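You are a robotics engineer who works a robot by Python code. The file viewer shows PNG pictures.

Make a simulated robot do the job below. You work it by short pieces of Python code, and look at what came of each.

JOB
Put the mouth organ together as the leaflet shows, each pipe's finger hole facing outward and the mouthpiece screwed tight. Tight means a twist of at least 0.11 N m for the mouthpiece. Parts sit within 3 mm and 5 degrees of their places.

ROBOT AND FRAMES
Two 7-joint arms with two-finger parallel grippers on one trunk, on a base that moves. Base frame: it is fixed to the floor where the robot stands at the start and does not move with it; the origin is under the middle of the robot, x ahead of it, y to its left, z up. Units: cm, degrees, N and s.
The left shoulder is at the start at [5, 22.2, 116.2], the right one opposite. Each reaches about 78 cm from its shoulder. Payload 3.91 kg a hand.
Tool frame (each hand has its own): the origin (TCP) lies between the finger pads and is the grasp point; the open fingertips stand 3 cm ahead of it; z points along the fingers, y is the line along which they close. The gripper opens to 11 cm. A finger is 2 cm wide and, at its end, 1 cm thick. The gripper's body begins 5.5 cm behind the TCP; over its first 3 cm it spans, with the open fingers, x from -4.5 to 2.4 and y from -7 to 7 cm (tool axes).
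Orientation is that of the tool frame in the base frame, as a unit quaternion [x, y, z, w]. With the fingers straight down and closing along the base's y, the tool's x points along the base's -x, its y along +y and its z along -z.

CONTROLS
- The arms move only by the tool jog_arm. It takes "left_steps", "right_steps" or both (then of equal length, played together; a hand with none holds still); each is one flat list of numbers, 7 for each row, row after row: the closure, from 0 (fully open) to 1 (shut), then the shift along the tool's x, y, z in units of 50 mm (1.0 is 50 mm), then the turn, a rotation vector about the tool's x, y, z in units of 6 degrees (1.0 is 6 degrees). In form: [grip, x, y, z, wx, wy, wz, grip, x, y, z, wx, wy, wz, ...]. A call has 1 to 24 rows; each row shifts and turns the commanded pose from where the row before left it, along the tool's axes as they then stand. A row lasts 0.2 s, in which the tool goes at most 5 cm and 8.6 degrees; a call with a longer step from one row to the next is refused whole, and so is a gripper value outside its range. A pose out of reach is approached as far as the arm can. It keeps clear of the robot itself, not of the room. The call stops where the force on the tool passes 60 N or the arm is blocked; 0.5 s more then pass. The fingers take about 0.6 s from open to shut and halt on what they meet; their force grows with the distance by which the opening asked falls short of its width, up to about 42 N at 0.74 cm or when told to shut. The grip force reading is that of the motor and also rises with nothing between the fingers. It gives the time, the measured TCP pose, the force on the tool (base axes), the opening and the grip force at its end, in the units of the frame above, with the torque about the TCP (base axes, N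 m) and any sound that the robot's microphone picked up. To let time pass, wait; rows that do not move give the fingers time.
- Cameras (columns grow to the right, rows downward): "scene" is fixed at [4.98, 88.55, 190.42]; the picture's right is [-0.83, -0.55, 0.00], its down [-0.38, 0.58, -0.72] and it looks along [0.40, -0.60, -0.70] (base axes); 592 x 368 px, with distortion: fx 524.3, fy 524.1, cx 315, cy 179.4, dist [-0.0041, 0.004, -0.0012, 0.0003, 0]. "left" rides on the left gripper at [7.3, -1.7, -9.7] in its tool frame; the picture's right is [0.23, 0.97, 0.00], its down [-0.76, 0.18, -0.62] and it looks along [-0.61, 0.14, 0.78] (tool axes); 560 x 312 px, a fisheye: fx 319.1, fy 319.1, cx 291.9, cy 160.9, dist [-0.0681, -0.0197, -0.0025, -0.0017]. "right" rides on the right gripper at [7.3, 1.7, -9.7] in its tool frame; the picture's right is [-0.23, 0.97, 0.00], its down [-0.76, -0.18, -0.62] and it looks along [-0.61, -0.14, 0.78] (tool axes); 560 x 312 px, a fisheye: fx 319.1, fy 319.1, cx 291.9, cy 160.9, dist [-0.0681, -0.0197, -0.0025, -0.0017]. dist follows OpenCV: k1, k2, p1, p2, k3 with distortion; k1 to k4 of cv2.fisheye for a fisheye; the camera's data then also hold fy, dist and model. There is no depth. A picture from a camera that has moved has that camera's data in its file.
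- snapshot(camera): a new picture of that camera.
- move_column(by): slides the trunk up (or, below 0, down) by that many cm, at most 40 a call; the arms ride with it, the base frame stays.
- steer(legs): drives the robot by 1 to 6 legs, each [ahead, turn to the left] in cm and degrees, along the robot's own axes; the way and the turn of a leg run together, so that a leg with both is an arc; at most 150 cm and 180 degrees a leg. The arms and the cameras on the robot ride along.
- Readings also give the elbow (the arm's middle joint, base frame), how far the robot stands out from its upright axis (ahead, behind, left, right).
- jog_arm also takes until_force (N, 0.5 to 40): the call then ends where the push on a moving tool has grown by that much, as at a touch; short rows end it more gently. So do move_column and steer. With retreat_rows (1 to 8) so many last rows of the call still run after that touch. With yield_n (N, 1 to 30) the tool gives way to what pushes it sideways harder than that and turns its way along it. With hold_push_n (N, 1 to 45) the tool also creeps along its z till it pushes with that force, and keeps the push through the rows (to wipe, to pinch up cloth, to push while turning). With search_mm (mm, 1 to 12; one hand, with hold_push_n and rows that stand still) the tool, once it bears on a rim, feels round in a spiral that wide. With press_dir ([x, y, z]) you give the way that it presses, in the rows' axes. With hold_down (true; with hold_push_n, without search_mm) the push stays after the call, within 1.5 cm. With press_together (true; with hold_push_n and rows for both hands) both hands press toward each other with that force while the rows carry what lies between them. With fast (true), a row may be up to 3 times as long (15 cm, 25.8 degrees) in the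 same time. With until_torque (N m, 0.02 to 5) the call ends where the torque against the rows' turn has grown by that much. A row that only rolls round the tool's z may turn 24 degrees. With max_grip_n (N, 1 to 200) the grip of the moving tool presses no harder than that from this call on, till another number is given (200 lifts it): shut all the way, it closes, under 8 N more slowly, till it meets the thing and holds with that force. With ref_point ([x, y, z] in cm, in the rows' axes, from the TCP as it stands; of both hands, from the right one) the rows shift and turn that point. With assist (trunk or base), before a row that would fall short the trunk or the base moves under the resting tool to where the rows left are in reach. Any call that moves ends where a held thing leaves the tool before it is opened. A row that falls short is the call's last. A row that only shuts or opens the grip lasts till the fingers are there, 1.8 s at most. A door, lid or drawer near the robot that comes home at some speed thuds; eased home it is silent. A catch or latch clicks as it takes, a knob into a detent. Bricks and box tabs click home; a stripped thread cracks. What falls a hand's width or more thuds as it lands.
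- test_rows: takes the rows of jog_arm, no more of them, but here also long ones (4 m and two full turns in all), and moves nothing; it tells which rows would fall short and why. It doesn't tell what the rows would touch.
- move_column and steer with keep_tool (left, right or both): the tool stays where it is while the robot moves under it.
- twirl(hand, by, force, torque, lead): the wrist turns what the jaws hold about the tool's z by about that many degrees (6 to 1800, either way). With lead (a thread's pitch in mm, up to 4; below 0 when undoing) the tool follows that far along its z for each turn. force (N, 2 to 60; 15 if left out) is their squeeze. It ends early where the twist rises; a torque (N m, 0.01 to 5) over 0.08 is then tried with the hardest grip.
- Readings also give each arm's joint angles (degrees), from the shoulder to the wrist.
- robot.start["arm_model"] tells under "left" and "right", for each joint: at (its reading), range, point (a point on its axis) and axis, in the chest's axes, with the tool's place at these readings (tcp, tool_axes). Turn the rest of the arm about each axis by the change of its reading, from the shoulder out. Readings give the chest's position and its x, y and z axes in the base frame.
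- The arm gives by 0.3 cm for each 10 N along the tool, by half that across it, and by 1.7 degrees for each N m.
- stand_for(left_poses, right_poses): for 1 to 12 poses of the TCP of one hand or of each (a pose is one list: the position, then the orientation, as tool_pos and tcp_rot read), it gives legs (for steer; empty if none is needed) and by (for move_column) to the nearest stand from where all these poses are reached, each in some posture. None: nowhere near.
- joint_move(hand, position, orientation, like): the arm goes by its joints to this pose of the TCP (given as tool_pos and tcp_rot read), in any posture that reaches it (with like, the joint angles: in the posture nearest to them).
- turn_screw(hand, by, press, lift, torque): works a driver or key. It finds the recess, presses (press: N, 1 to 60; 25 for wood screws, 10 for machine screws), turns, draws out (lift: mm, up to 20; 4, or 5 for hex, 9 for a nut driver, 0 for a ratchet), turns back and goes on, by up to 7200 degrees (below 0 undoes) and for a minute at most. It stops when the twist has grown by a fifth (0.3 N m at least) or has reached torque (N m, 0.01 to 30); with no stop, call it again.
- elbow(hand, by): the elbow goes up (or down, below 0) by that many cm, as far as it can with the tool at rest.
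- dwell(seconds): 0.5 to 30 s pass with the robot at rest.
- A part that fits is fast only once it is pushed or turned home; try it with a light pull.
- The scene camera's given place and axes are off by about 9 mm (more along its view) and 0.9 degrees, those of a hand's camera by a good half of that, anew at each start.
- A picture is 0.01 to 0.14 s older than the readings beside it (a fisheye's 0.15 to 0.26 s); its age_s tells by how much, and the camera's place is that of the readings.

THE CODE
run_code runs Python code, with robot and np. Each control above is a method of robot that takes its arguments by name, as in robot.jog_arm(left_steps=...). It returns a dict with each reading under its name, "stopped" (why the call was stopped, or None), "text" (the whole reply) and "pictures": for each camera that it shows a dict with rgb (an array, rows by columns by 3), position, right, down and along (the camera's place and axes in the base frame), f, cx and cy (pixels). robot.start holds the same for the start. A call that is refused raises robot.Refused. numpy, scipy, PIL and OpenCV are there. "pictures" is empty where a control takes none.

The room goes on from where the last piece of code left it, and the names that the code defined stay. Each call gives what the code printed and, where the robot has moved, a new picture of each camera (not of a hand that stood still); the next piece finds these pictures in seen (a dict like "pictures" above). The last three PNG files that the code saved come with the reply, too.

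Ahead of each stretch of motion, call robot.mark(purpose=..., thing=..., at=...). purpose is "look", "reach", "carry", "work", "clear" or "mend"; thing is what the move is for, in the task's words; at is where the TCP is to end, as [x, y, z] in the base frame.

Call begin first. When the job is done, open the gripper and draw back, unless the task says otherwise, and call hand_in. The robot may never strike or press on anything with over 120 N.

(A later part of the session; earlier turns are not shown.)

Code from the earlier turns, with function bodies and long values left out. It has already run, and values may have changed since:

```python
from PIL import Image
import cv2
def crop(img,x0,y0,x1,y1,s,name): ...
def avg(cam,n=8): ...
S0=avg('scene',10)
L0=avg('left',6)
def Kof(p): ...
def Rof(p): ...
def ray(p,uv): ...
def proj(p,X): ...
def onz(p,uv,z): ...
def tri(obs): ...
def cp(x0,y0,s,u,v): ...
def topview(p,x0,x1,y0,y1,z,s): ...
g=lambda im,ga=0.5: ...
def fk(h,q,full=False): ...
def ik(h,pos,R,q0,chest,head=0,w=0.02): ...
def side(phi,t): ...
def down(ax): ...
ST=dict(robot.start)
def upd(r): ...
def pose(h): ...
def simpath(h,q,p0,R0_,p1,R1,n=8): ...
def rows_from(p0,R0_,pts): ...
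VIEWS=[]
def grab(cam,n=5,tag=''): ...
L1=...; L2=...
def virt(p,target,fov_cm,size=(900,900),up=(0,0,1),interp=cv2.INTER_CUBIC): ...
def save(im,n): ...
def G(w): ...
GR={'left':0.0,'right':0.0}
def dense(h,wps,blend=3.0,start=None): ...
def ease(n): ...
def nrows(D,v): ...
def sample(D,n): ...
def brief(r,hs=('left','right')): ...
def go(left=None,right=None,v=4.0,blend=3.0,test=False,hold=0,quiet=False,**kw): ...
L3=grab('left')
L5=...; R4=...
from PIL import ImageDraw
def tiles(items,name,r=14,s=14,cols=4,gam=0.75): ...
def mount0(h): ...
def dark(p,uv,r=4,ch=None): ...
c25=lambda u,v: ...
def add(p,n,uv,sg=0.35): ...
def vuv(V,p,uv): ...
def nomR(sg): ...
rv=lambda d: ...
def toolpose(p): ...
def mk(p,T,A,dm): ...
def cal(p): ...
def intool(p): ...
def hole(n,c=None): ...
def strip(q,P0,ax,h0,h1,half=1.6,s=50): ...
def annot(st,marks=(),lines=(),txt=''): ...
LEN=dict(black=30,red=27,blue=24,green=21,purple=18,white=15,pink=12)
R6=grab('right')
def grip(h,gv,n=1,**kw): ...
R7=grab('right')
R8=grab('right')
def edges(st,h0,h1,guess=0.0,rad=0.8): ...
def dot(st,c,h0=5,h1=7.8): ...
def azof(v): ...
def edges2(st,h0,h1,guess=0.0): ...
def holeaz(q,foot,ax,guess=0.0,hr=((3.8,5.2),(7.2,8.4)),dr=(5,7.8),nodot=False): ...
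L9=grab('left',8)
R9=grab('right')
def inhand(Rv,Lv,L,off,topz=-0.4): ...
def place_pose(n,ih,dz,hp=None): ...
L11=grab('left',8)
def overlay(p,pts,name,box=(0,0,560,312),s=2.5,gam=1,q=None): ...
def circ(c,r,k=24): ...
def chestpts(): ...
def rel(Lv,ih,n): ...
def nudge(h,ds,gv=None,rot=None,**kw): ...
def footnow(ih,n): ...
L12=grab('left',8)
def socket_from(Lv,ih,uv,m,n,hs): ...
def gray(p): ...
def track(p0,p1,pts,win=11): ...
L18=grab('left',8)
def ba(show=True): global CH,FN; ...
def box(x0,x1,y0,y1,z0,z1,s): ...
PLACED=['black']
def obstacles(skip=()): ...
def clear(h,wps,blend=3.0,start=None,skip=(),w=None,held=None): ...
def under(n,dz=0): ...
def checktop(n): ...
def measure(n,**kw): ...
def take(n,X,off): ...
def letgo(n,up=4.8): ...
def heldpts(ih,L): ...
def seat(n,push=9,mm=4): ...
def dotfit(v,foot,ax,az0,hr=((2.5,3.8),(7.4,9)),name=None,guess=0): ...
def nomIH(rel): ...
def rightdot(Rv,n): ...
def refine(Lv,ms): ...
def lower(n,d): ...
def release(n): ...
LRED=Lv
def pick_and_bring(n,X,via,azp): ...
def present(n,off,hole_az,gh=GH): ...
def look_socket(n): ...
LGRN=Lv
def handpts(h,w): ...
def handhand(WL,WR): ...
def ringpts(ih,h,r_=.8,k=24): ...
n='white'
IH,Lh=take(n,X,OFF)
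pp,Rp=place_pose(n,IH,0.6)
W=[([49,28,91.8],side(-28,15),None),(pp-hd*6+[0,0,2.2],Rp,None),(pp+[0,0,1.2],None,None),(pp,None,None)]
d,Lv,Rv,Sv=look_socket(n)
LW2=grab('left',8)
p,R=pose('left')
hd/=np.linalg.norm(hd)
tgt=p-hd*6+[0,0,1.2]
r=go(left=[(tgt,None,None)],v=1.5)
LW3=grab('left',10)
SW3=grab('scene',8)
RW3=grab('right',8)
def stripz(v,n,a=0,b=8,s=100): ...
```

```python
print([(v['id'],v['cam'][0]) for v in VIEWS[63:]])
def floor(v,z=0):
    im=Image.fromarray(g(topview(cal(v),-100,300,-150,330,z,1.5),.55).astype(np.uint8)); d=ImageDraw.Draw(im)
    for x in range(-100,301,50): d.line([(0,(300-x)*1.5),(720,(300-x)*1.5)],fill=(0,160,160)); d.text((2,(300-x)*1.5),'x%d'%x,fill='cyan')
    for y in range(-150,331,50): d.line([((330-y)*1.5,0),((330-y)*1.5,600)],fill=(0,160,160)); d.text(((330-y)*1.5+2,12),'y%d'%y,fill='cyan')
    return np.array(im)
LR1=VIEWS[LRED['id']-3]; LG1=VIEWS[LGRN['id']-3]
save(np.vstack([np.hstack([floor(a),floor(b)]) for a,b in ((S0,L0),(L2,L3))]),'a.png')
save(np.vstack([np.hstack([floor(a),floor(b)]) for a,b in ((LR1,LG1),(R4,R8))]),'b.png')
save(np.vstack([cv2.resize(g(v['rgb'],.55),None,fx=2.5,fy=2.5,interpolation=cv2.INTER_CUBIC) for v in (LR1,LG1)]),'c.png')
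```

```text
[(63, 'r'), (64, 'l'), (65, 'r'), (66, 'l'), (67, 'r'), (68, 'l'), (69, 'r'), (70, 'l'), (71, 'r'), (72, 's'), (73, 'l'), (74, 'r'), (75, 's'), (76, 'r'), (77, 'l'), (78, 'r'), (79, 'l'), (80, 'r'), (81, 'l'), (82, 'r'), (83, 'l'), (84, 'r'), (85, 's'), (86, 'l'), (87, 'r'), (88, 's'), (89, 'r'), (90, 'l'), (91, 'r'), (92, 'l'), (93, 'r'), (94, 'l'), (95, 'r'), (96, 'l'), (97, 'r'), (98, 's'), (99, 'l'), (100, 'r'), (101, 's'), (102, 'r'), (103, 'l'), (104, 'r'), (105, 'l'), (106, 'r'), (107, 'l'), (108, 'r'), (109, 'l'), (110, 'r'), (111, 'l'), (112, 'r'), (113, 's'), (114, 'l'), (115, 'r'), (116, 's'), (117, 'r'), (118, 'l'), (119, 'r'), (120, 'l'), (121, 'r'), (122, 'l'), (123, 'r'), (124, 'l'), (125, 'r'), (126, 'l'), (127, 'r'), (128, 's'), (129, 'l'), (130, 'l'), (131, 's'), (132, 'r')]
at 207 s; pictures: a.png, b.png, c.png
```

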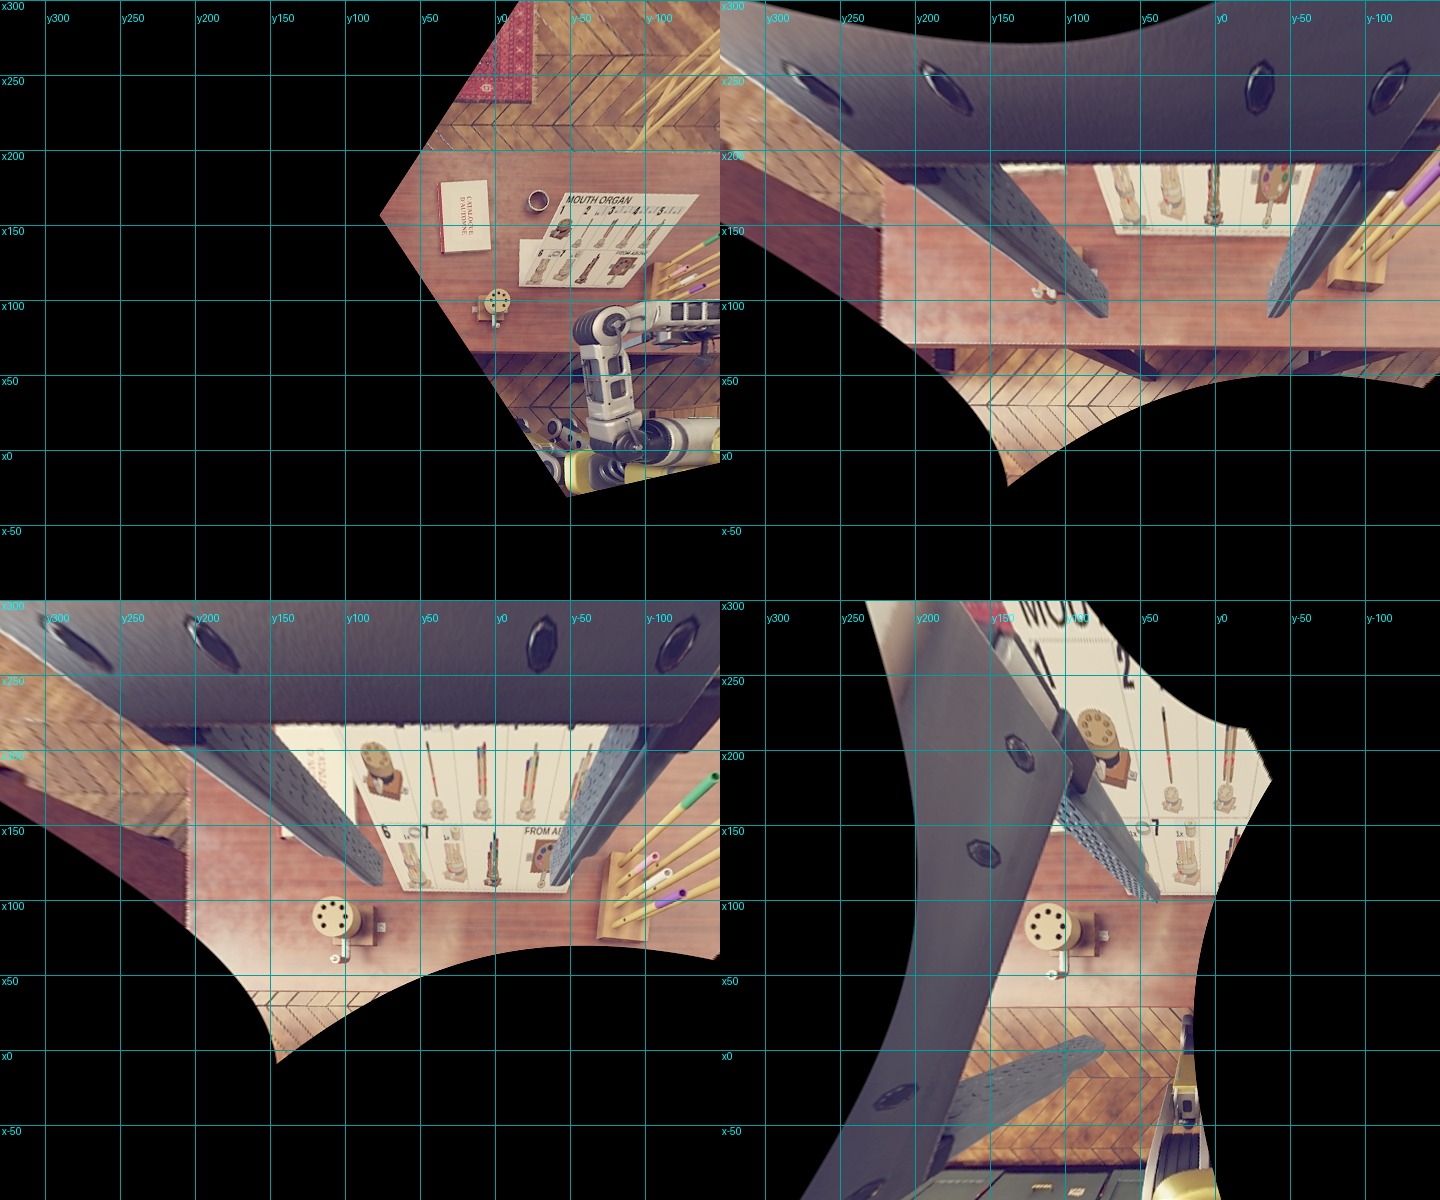

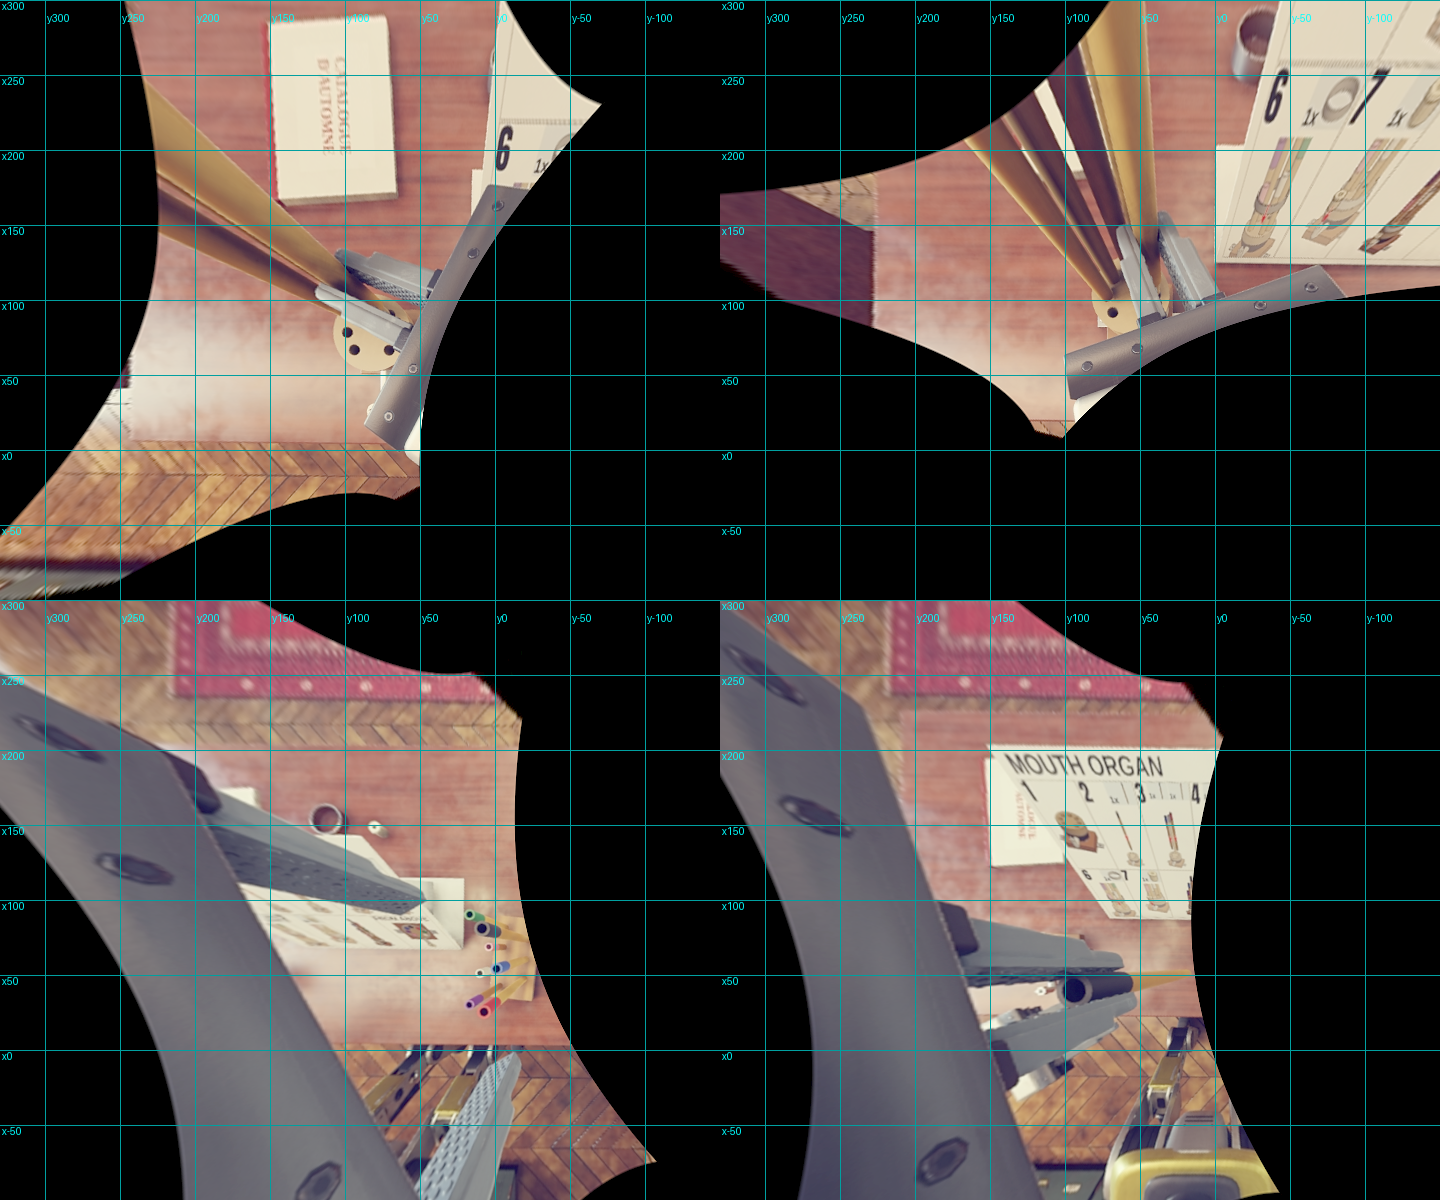

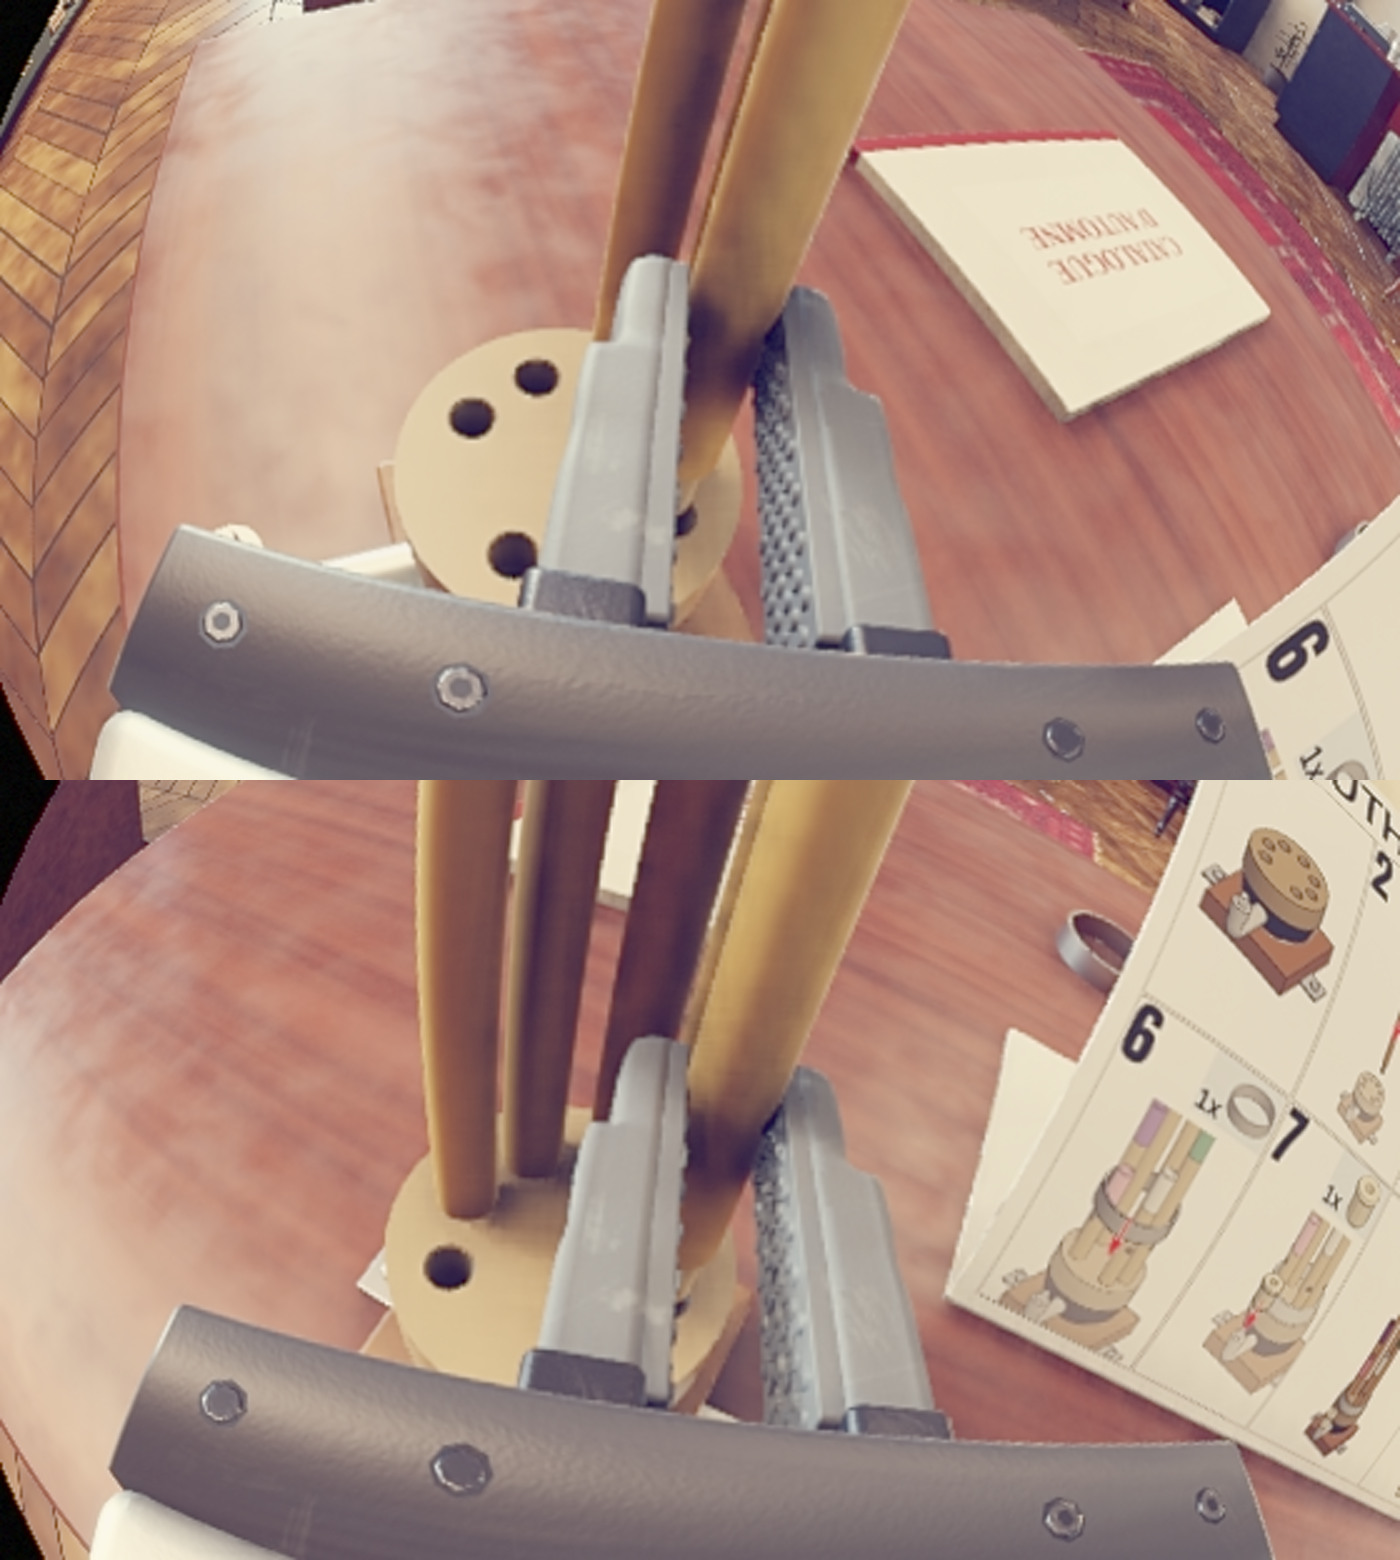

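```python
Vs=[virt(cal(v),[80,175,25],240,(800,600)) for v in (L0,L1,L2,LR1,VIEWS[96],VIEWS[104])]
def drawpts(V,pts,gam=.45):
    im=Image.fromarray(g(V['rgb'],gam).astype(np.uint8)); d=ImageDraw.Draw(im)
    for X in pts:
        u,v=proj(V,X); d.ellipse([u-2,v-2,u+2,v+2],fill='lime'); d.text((u+3,v),'%d,%d'%(X[0],X[1]),fill='cyan')
    return np.array(im)
G_=[[x,y,0] for x in (0,50,100,150) for y in (125,175,225)]
ims=[drawpts(V,G_) for V in Vs]
save(np.vstack([np.hstack(ims[i:i+2]) for i in (0,2,4)]),'a.png')
print(onz(cal(LR1),c25(198,42),74), onz(cal(L2),c25(1340,440),74),onz(cal(L2),c25(1240,590),74))
```

```text
[43.04 81.56 74.  ] [70.87 78.74 74.  ] [95.98 81.33 74.  ]
at 207 s; pictures: a.png
```

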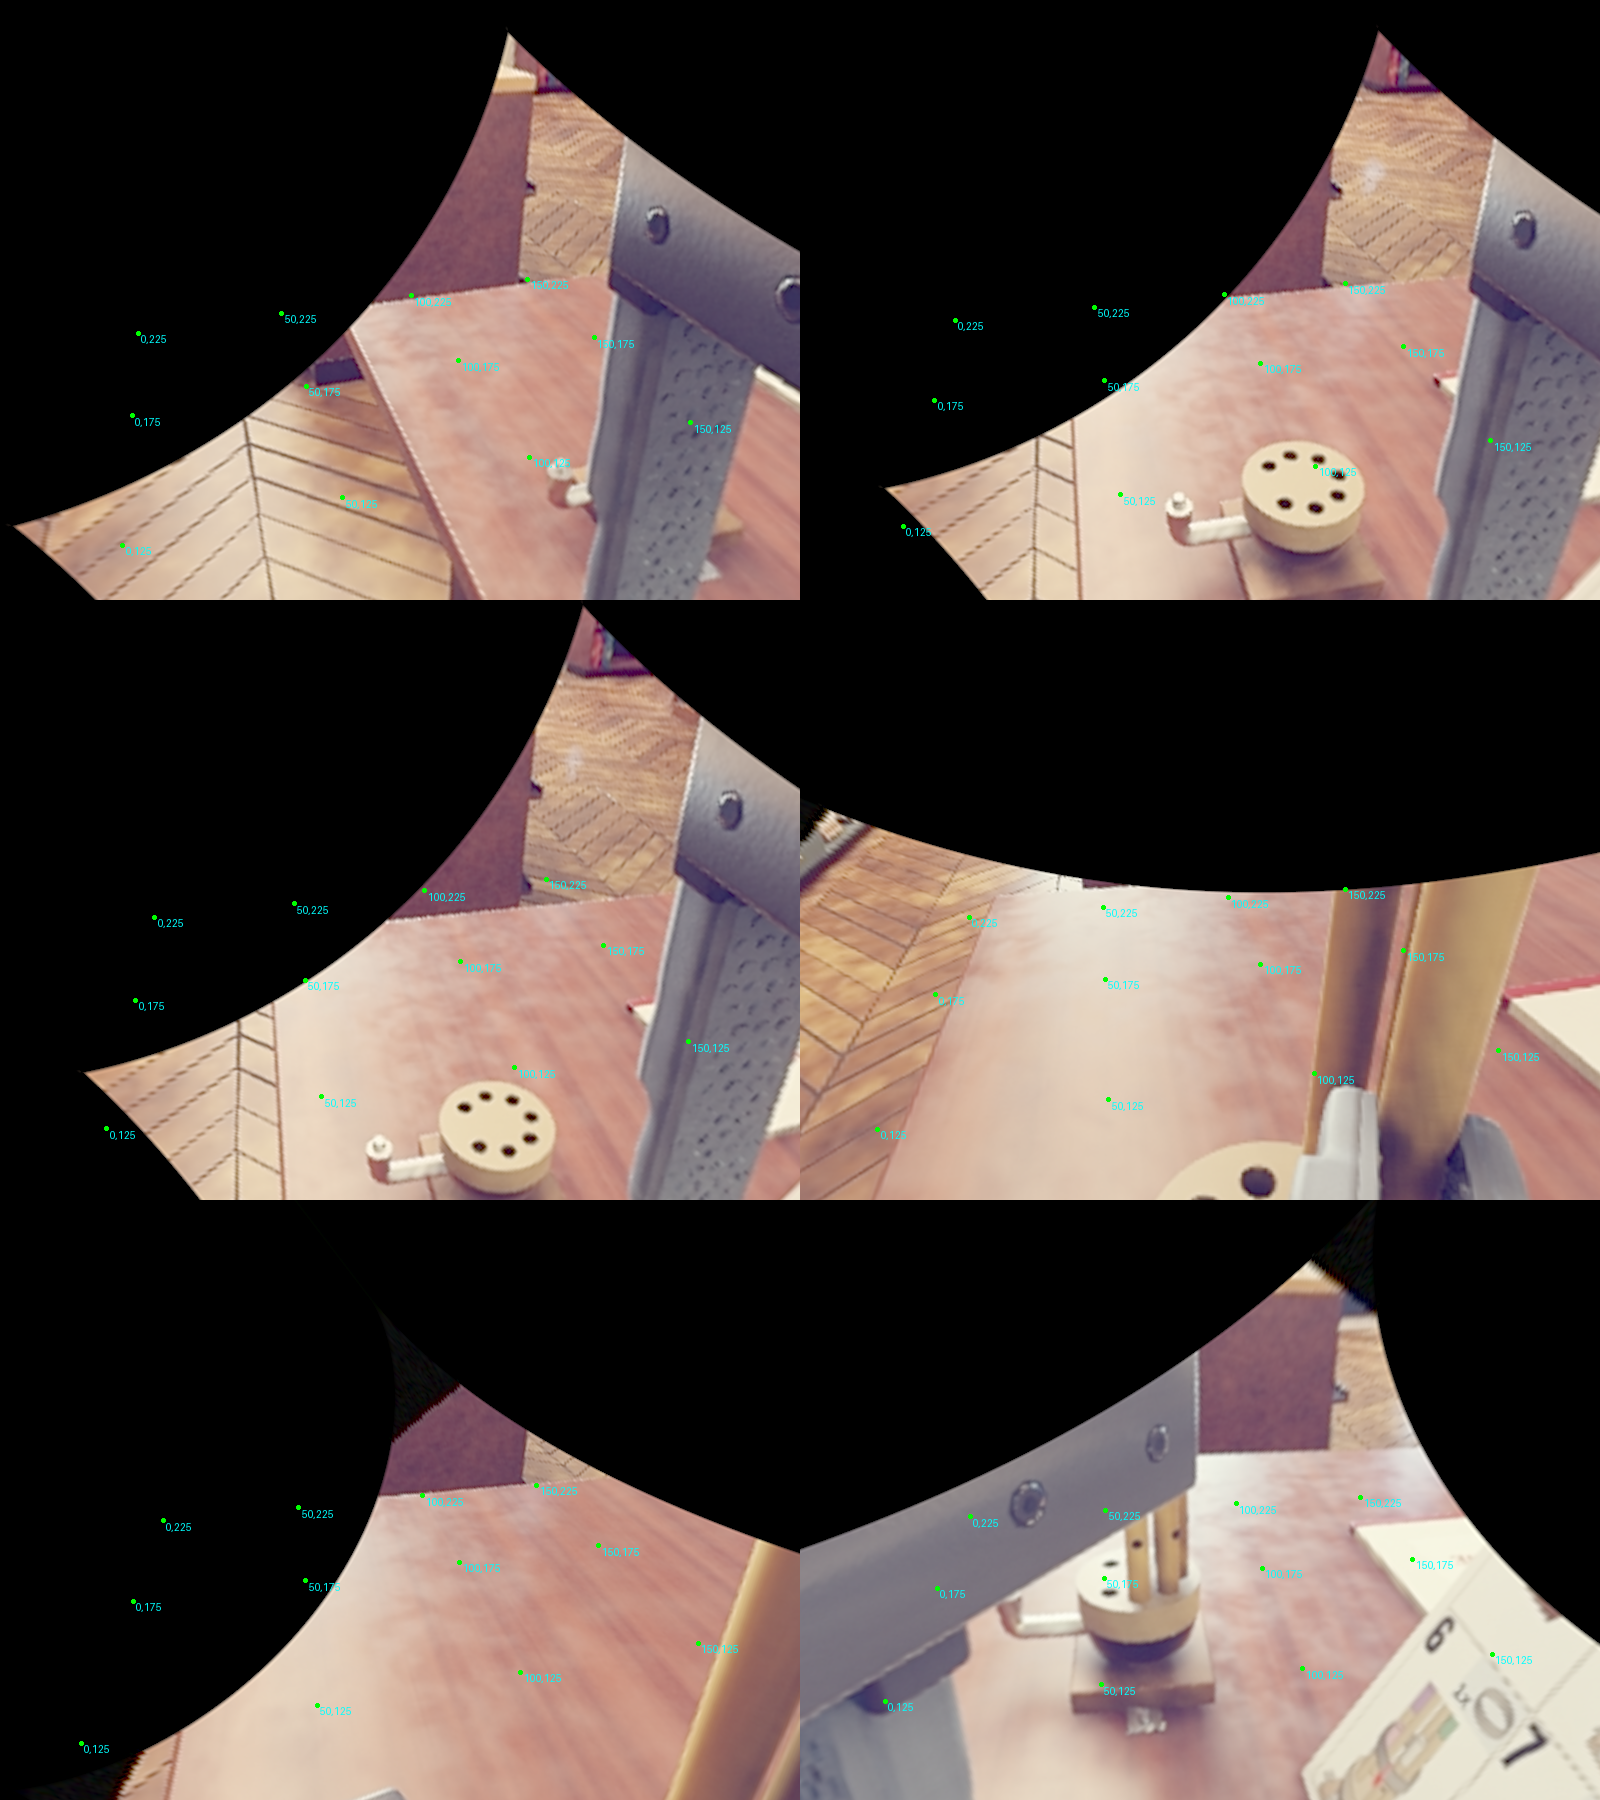

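```python
T9,A9=toolpose(R9)
s9=annot(strip(cal(L9),T9+A9[:,2]*27.6,-A9[:,2],-2,7,half=1.3,s=100),lines=(-.8,0,.8))
save(np.hstack([s9,stripz(L18,'black',-2,7),stripz(VIEWS[104],'green',-2,7),stripz(VIEWS[104],'red',-2,7),stripz(VIEWS[84],'red',-2,7),stripz(VIEWS[93],'red',-2,7)]),'a.png')
save(np.hstack([stripz(SW3,k,-2,7) for k in ('pink','purple','blue')]),'b.png')
ims=[]
for v in (R4,R6,R7): ims.append(topview(cal(v),94,108,0,24,76.0,25)[:350,:600])
for v in (S0,L11,L12): ims.append(topview(cal(v),94,108,0,24,76.0,25)[:350,:600])
save(np.vstack([np.hstack([ims[i],ims[i+3]]) for i in range(3)]),'c.png')
V=Vs[0]; dd=ray(V,(537,75)); print('counter top',V['position']+dd*(170-V['position'][1])/dd[1])
print('stud top',tri([(cal(LW3),c25(667,568)),(cal(LRED),cp(40,60,3.3,106,437))]),'stud base',tri([(cal(LW3),c25(660,586)),(cal(LRED),cp(40,60,3.3,122,463))]))
```

```text
counter top [116.55 170.    88.82]
stud top (array([49.72, 37.07, 81.63]), [array([-1.3, -1.2]), array([-0.9,  1.4])]) stud base (array([49.68, 37.09, 80.68]), [array([-1.4, -1.3]), array([-1. ,  1.4])])
at 207 s; pictures: a.png, b.png, c.png
```

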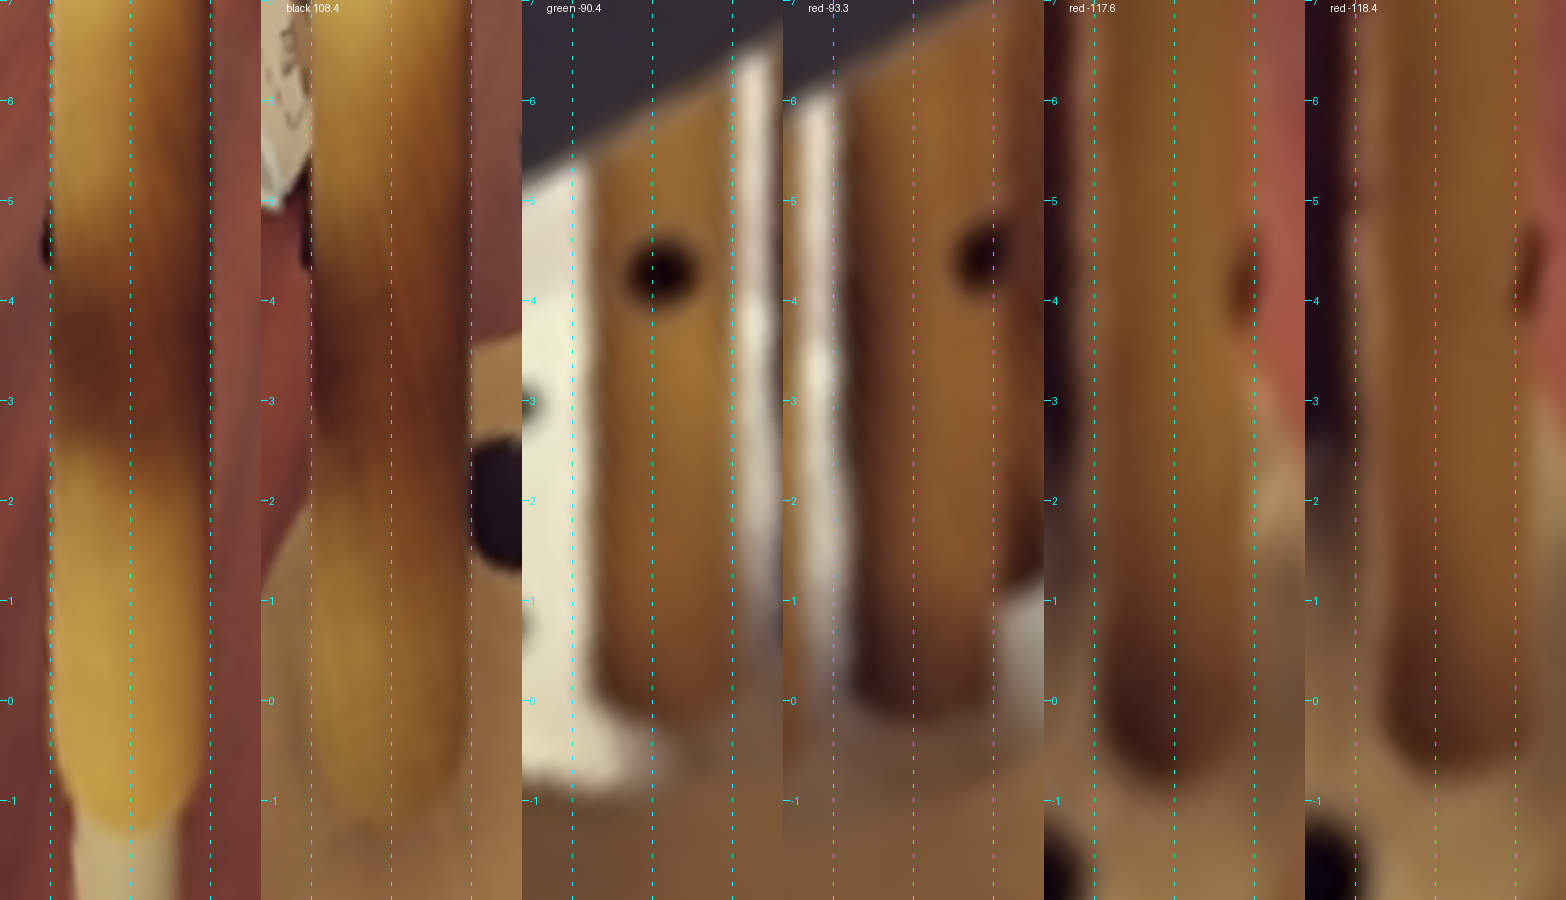

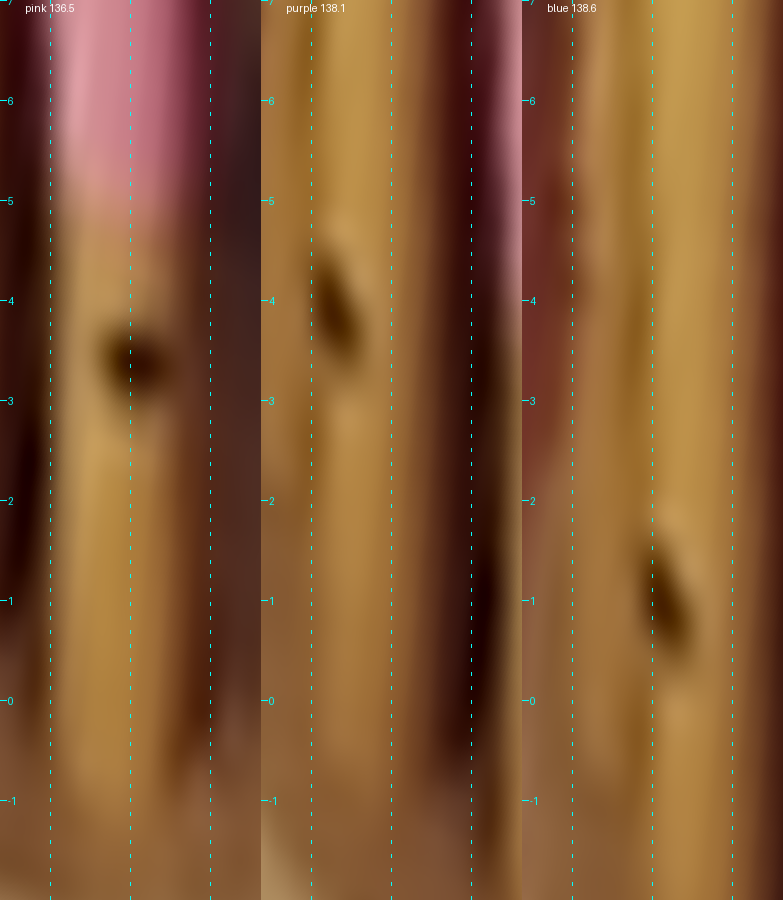

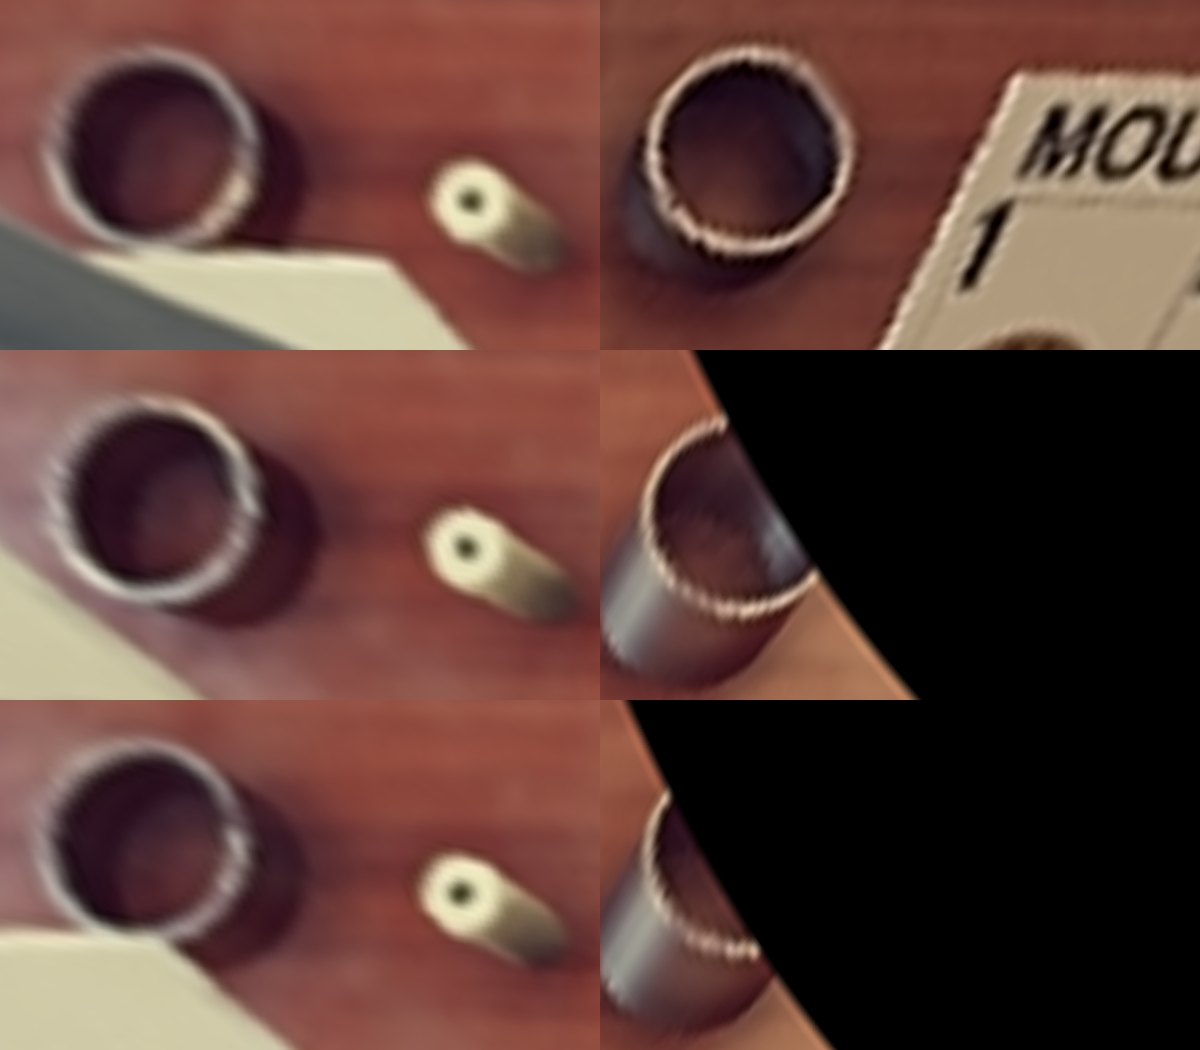

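```python
STUD=np.array([49.72,37.05,81.6])
RING=np.array([102.0,17.9,74.0]); MP=np.array([99.45,4.25,74.0])
WL=[([48,30,95],side(-20,22),None),([55,15,103],side(-20,30),G(10.6))]
WR=[([51,-10,108],down(180),G(6))]
clear('left',WL); handhand(WL,WR); go(left=WL,right=WR,test=True)
robot.mark(purpose='clear',thing='white pipe',at=[55,15,103])
r=go(left=WL,right=WR,v=4.0); print(r['text'])
```

```text
clearance [((3.41, 0.0), ('finger', 'pink')), ((3.83, 0.12), ('finger', 'white')), ((4.22, 0.0), ('finger', 'chest')), ((4.52, 0.0), ('finger', 'stud')), ((5.51, 0.0), ('finger', 'purple')), ((5.67, 0.01), ('body', 'stud'))]
[(np.float64(13.5), ('body', 'body')), (np.float64(14.38), ('finger', 'finger')), (np.float64(14.54), ('finger', 'body')), (np.float64(14.93), ('body', 'finger'))]
16 rows; left hand would fall short: row 9, 10, 11, 12, 13, 14, 15, 16 (row 9: joint 4 at its end (1 is at the shoulder); short by 0.5 cm and 0.0 degrees; the last pose is in reach with the trunk moved by -25.0 cm; with assist the robot looks for a place from which the rows are in reach)
t 209.8 stopped: None | sound: ['left hand out of reach, approached as far as the arm can: row 9 (row 9: joint 4 at its end (1 is at the shoulder); short by 0.3 cm and 0.0 degrees)']
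  left [50.4, 25.39, 97.34] F [-0.4, 0.0, 0.3] T [0.02, 0.01, 0.03] w 4.94 0.1 q [-46.9, 33.4, 16.4, 143.9, -141.5, 30.5, -4.3]
  right [51.31, -2.36, 106.68] F [-0.9, -0.3, 0.2] T [-0.02, 0.02, 0.0] w 4.79 0.0 q [85.9, 20.2, -78.4, 115.0, 90.5, -100.8, 50.3]
   err left [-4.6  10.39 -5.66] [-1.87 -5.63  0.05]
   err right [ 0.31  7.64 -1.32] [-0.23 -0.35 44.05]
time: 209.8
left_tool_pos: [50.4, 25.39, 97.34]
left_tcp_rot: [0.826, -0.146, 0.536, 0.093]
left_ft_force: [-0.4, 0.0, 0.3]
left_ft_torque: [0.02, 0.01, 0.03]
left_grip_width: 4.94
left_grip_force: 0.1
left_joint angles: [-46.9, 33.4, 16.4, 143.9, -141.5, 30.5, -4.3]
left_elbow: [6.47, 39.32, 103.75]
left hand out of reach, approached as far as the arm can: row 9 (row 9: joint 4 at its end (1 is at the shoulder); short by 0.3 cm and 0.0 degrees)
right_tool_pos: [51.31, -2.36, 106.68]
right_tcp_rot: [-0.375, 0.927, -0.002, 0.003]
right_ft_force: [-0.9, -0.3, 0.2]
right_ft_torque: [-0.02, 0.02, 0.0]
right_grip_width: 4.79
right_grip_force: 0.0
right_joint angles: [85.9, 20.2, -78.4, 115.0, 90.5, -100.8, 50.3]
right_elbow: [51.42, -30.89, 120.15]
left joints allow a turn about the tool's z of: [190.0, -110.0]
right joints allow a turn about the tool's z of: [120.0, -220.0]
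trunk travel left (down, up): [-46.0, 2.3]
robot x, y, heading: [18.09, 0.23, 0.0]
stands out: [39.0, 29.3, 46.0, 36.4]
chest position: [17.93, 0.04, 121.76]
chest axes: [[1.0, -0.0017, 0.0], [0.0017, 1.0, 0.0], [0.0, 0.0, 1.0]]
at 210 s; pictures: scene, right, left
```

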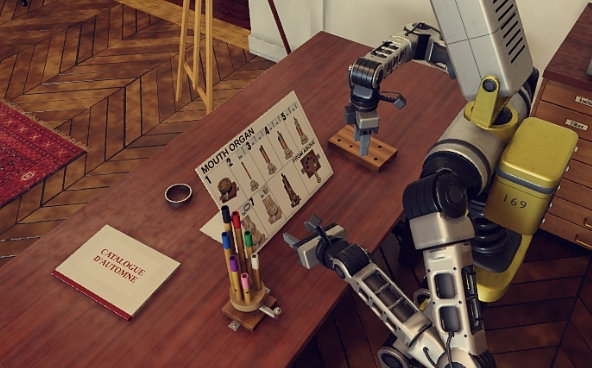

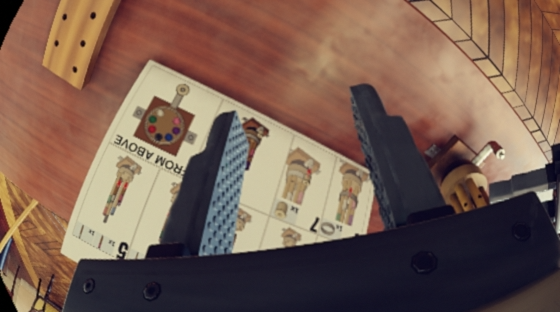

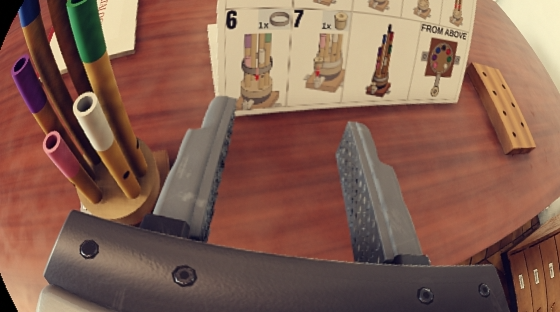

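```python
GR['left']=G(4.94); GR['right']=G(4.79)
LX=grab('left',10); RX=grab('right',8)
save(np.hstack([stripz(LX,'white',-1,8),stripz(LX,'green',-1,8)]),'a.png')
robot.mark(purpose='reach',thing='ring',at=[103.7,17,76.6])
r=upd(robot.elbow(hand='left',by=-6)); print(r['text'])
```

```text
time: 210.9
left_tool_pos: [50.35, 25.34, 97.42]
left_tcp_rot: [0.826, -0.147, 0.536, 0.093]
left_ft_force: [-0.6, -0.2, 0.5]
left_ft_torque: [0.01, 0.0, 0.01]
left_grip_width: 4.94
left_grip_force: 0.1
left_joint angles: [-38.9, 12.3, 21.9, 143.8, -127.4, 47.3, -30.1]
left_elbow: [6.15, 29.23, 97.98]
right_tool_pos: [51.32, -2.37, 106.66]
right_tcp_rot: [-0.376, 0.927, 0.0, 0.004]
right_ft_force: [0.6, 0.2, -0.8]
right_ft_torque: [0.01, -0.01, 0.0]
right_grip_width: 4.79
right_grip_force: 0.1
right_joint angles: [86.0, 20.2, -78.3, 115.0, 90.6, -100.9, 50.2]
right_elbow: [51.29, -30.64, 120.0]
trunk travel left (down, up): [-46.0, 2.3]
robot x, y, heading: [18.09, 0.23, 0.0]
stands out: [39.1, 29.3, 36.6, 36.4]
chest position: [17.96, -0.16, 121.68]
chest axes: [[1.0, -0.0017, -0.0001], [0.0017, 1.0, 0.0003], [0.0001, -0.0003, 1.0]]
at 211 s; pictures: scene, a.png
```

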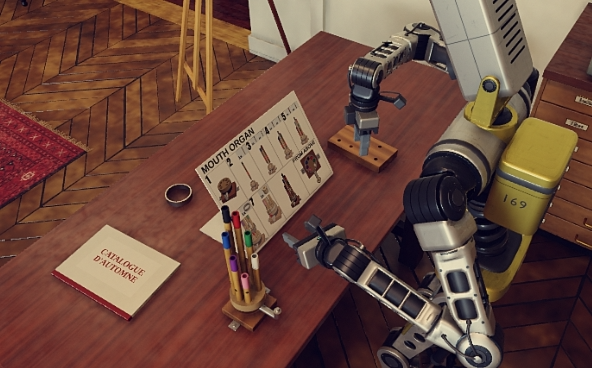

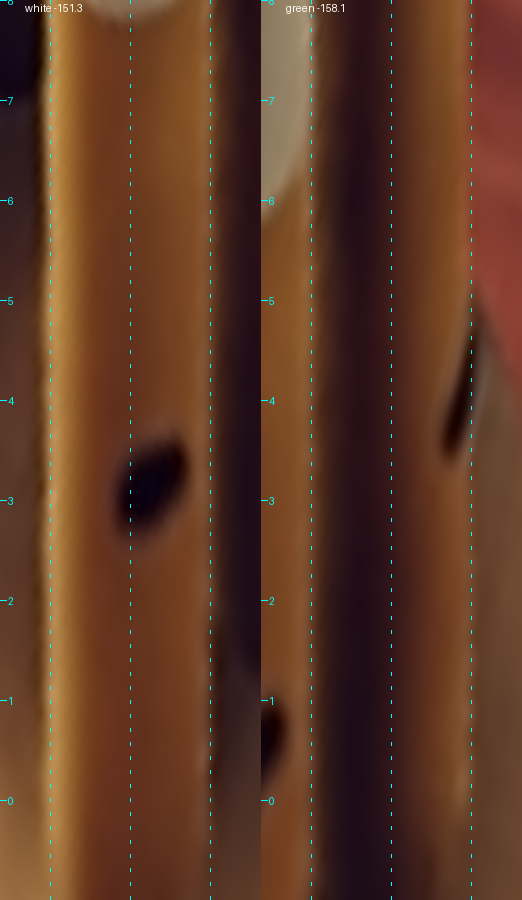

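```python
dr=[onz(cal(L5),c25(*u),0) for u in [(1022,380),(1200,515)]]; print('drawers',dr)
assert max(d_[1] for d_ in dr)<-65
def base():
    c=np.array(ST['chest position']); ax=np.array(ST['chest axes'])[0]; return c[:2],azof(ax)
def simlegs(p,h,legs):
    p=np.array(p,float); out=[]
    for a,t in legs:
        for i in range(50):
            h+=t/100; p=p+a/50*np.array([np.cos(np.radians(h)),np.sin(np.radians(h))]); h+=t/100; out.append(np.r_[p,h])
    return np.array(out)
legs=[[-28,90],[102,0],[30,-45]]
print(simlegs(*base(),legs)[49::50])
r=upd(robot.steer(legs=legs)); print(r['text']); print(base())
La=grab('left'); Ra=grab('right')
save(np.vstack([cv2.resize(g(v['rgb'],.6),None,fx=2.2,fy=2.2,interpolation=cv2.INTER_CUBIC) for v in (La,Ra)]),'a.png')
save(np.vstack([np.hstack([floor(La,z),floor(Ra,z)]) for z in (0,74)]),'b.png')
```

```text
drawers [array([  25.05, -104.3 ,    0.  ]), array([ -26.74, -103.  ,    0.  ])]
[[  0.1  -17.96  89.9 ]
 [  0.28  84.04  89.9 ]
 [ 11.51 111.03  44.9 ]]
time: 222.2
left_tool_pos: [23.67, 150.82, 97.39]
left_tcp_rot: [0.826, 0.158, 0.53, -0.104]
left_ft_force: [0.8, -0.5, -0.4]
left_ft_torque: [0.01, -0.03, -0.02]
left_grip_width: 4.94
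left_grip_force: 0.0
left_joint angles: [-38.7, 12.5, 21.8, 144.0, -128.2, 48.1, -29.3]
left_elbow: [-11.75, 124.15, 97.93]
right_tool_pos: [43.04, 130.83, 106.48]
right_tcp_rot: [-0.684, 0.73, 0.0, 0.004]
right_ft_force: [0.3, -0.4, -0.4]
right_ft_torque: [0.01, -0.02, 0.02]
right_grip_width: 4.79
right_grip_force: 0.0
right_joint angles: [86.0, 20.2, -78.3, 115.0, 90.6, -101.0, 50.2]
right_elbow: [61.59, 109.82, 120.0]
trunk travel left (down, up): [-45.9, 2.3]
robot x, y, heading: [16.69, 109.89, 42.3]
stands out: [39.1, 29.3, 36.5, 36.4]
chest position: [16.67, 110.16, 121.82]
chest axes: [[0.7424, 0.67, -0.0003], [-0.67, 0.7424, 0.0], [0.0002, 0.0001, 1.0]]
cut short: leg 1
(array([ 16.67, 110.16]), np.float64(42.065571473500555))
at 222 s; pictures: scene, right, left, a.png, b.png
```

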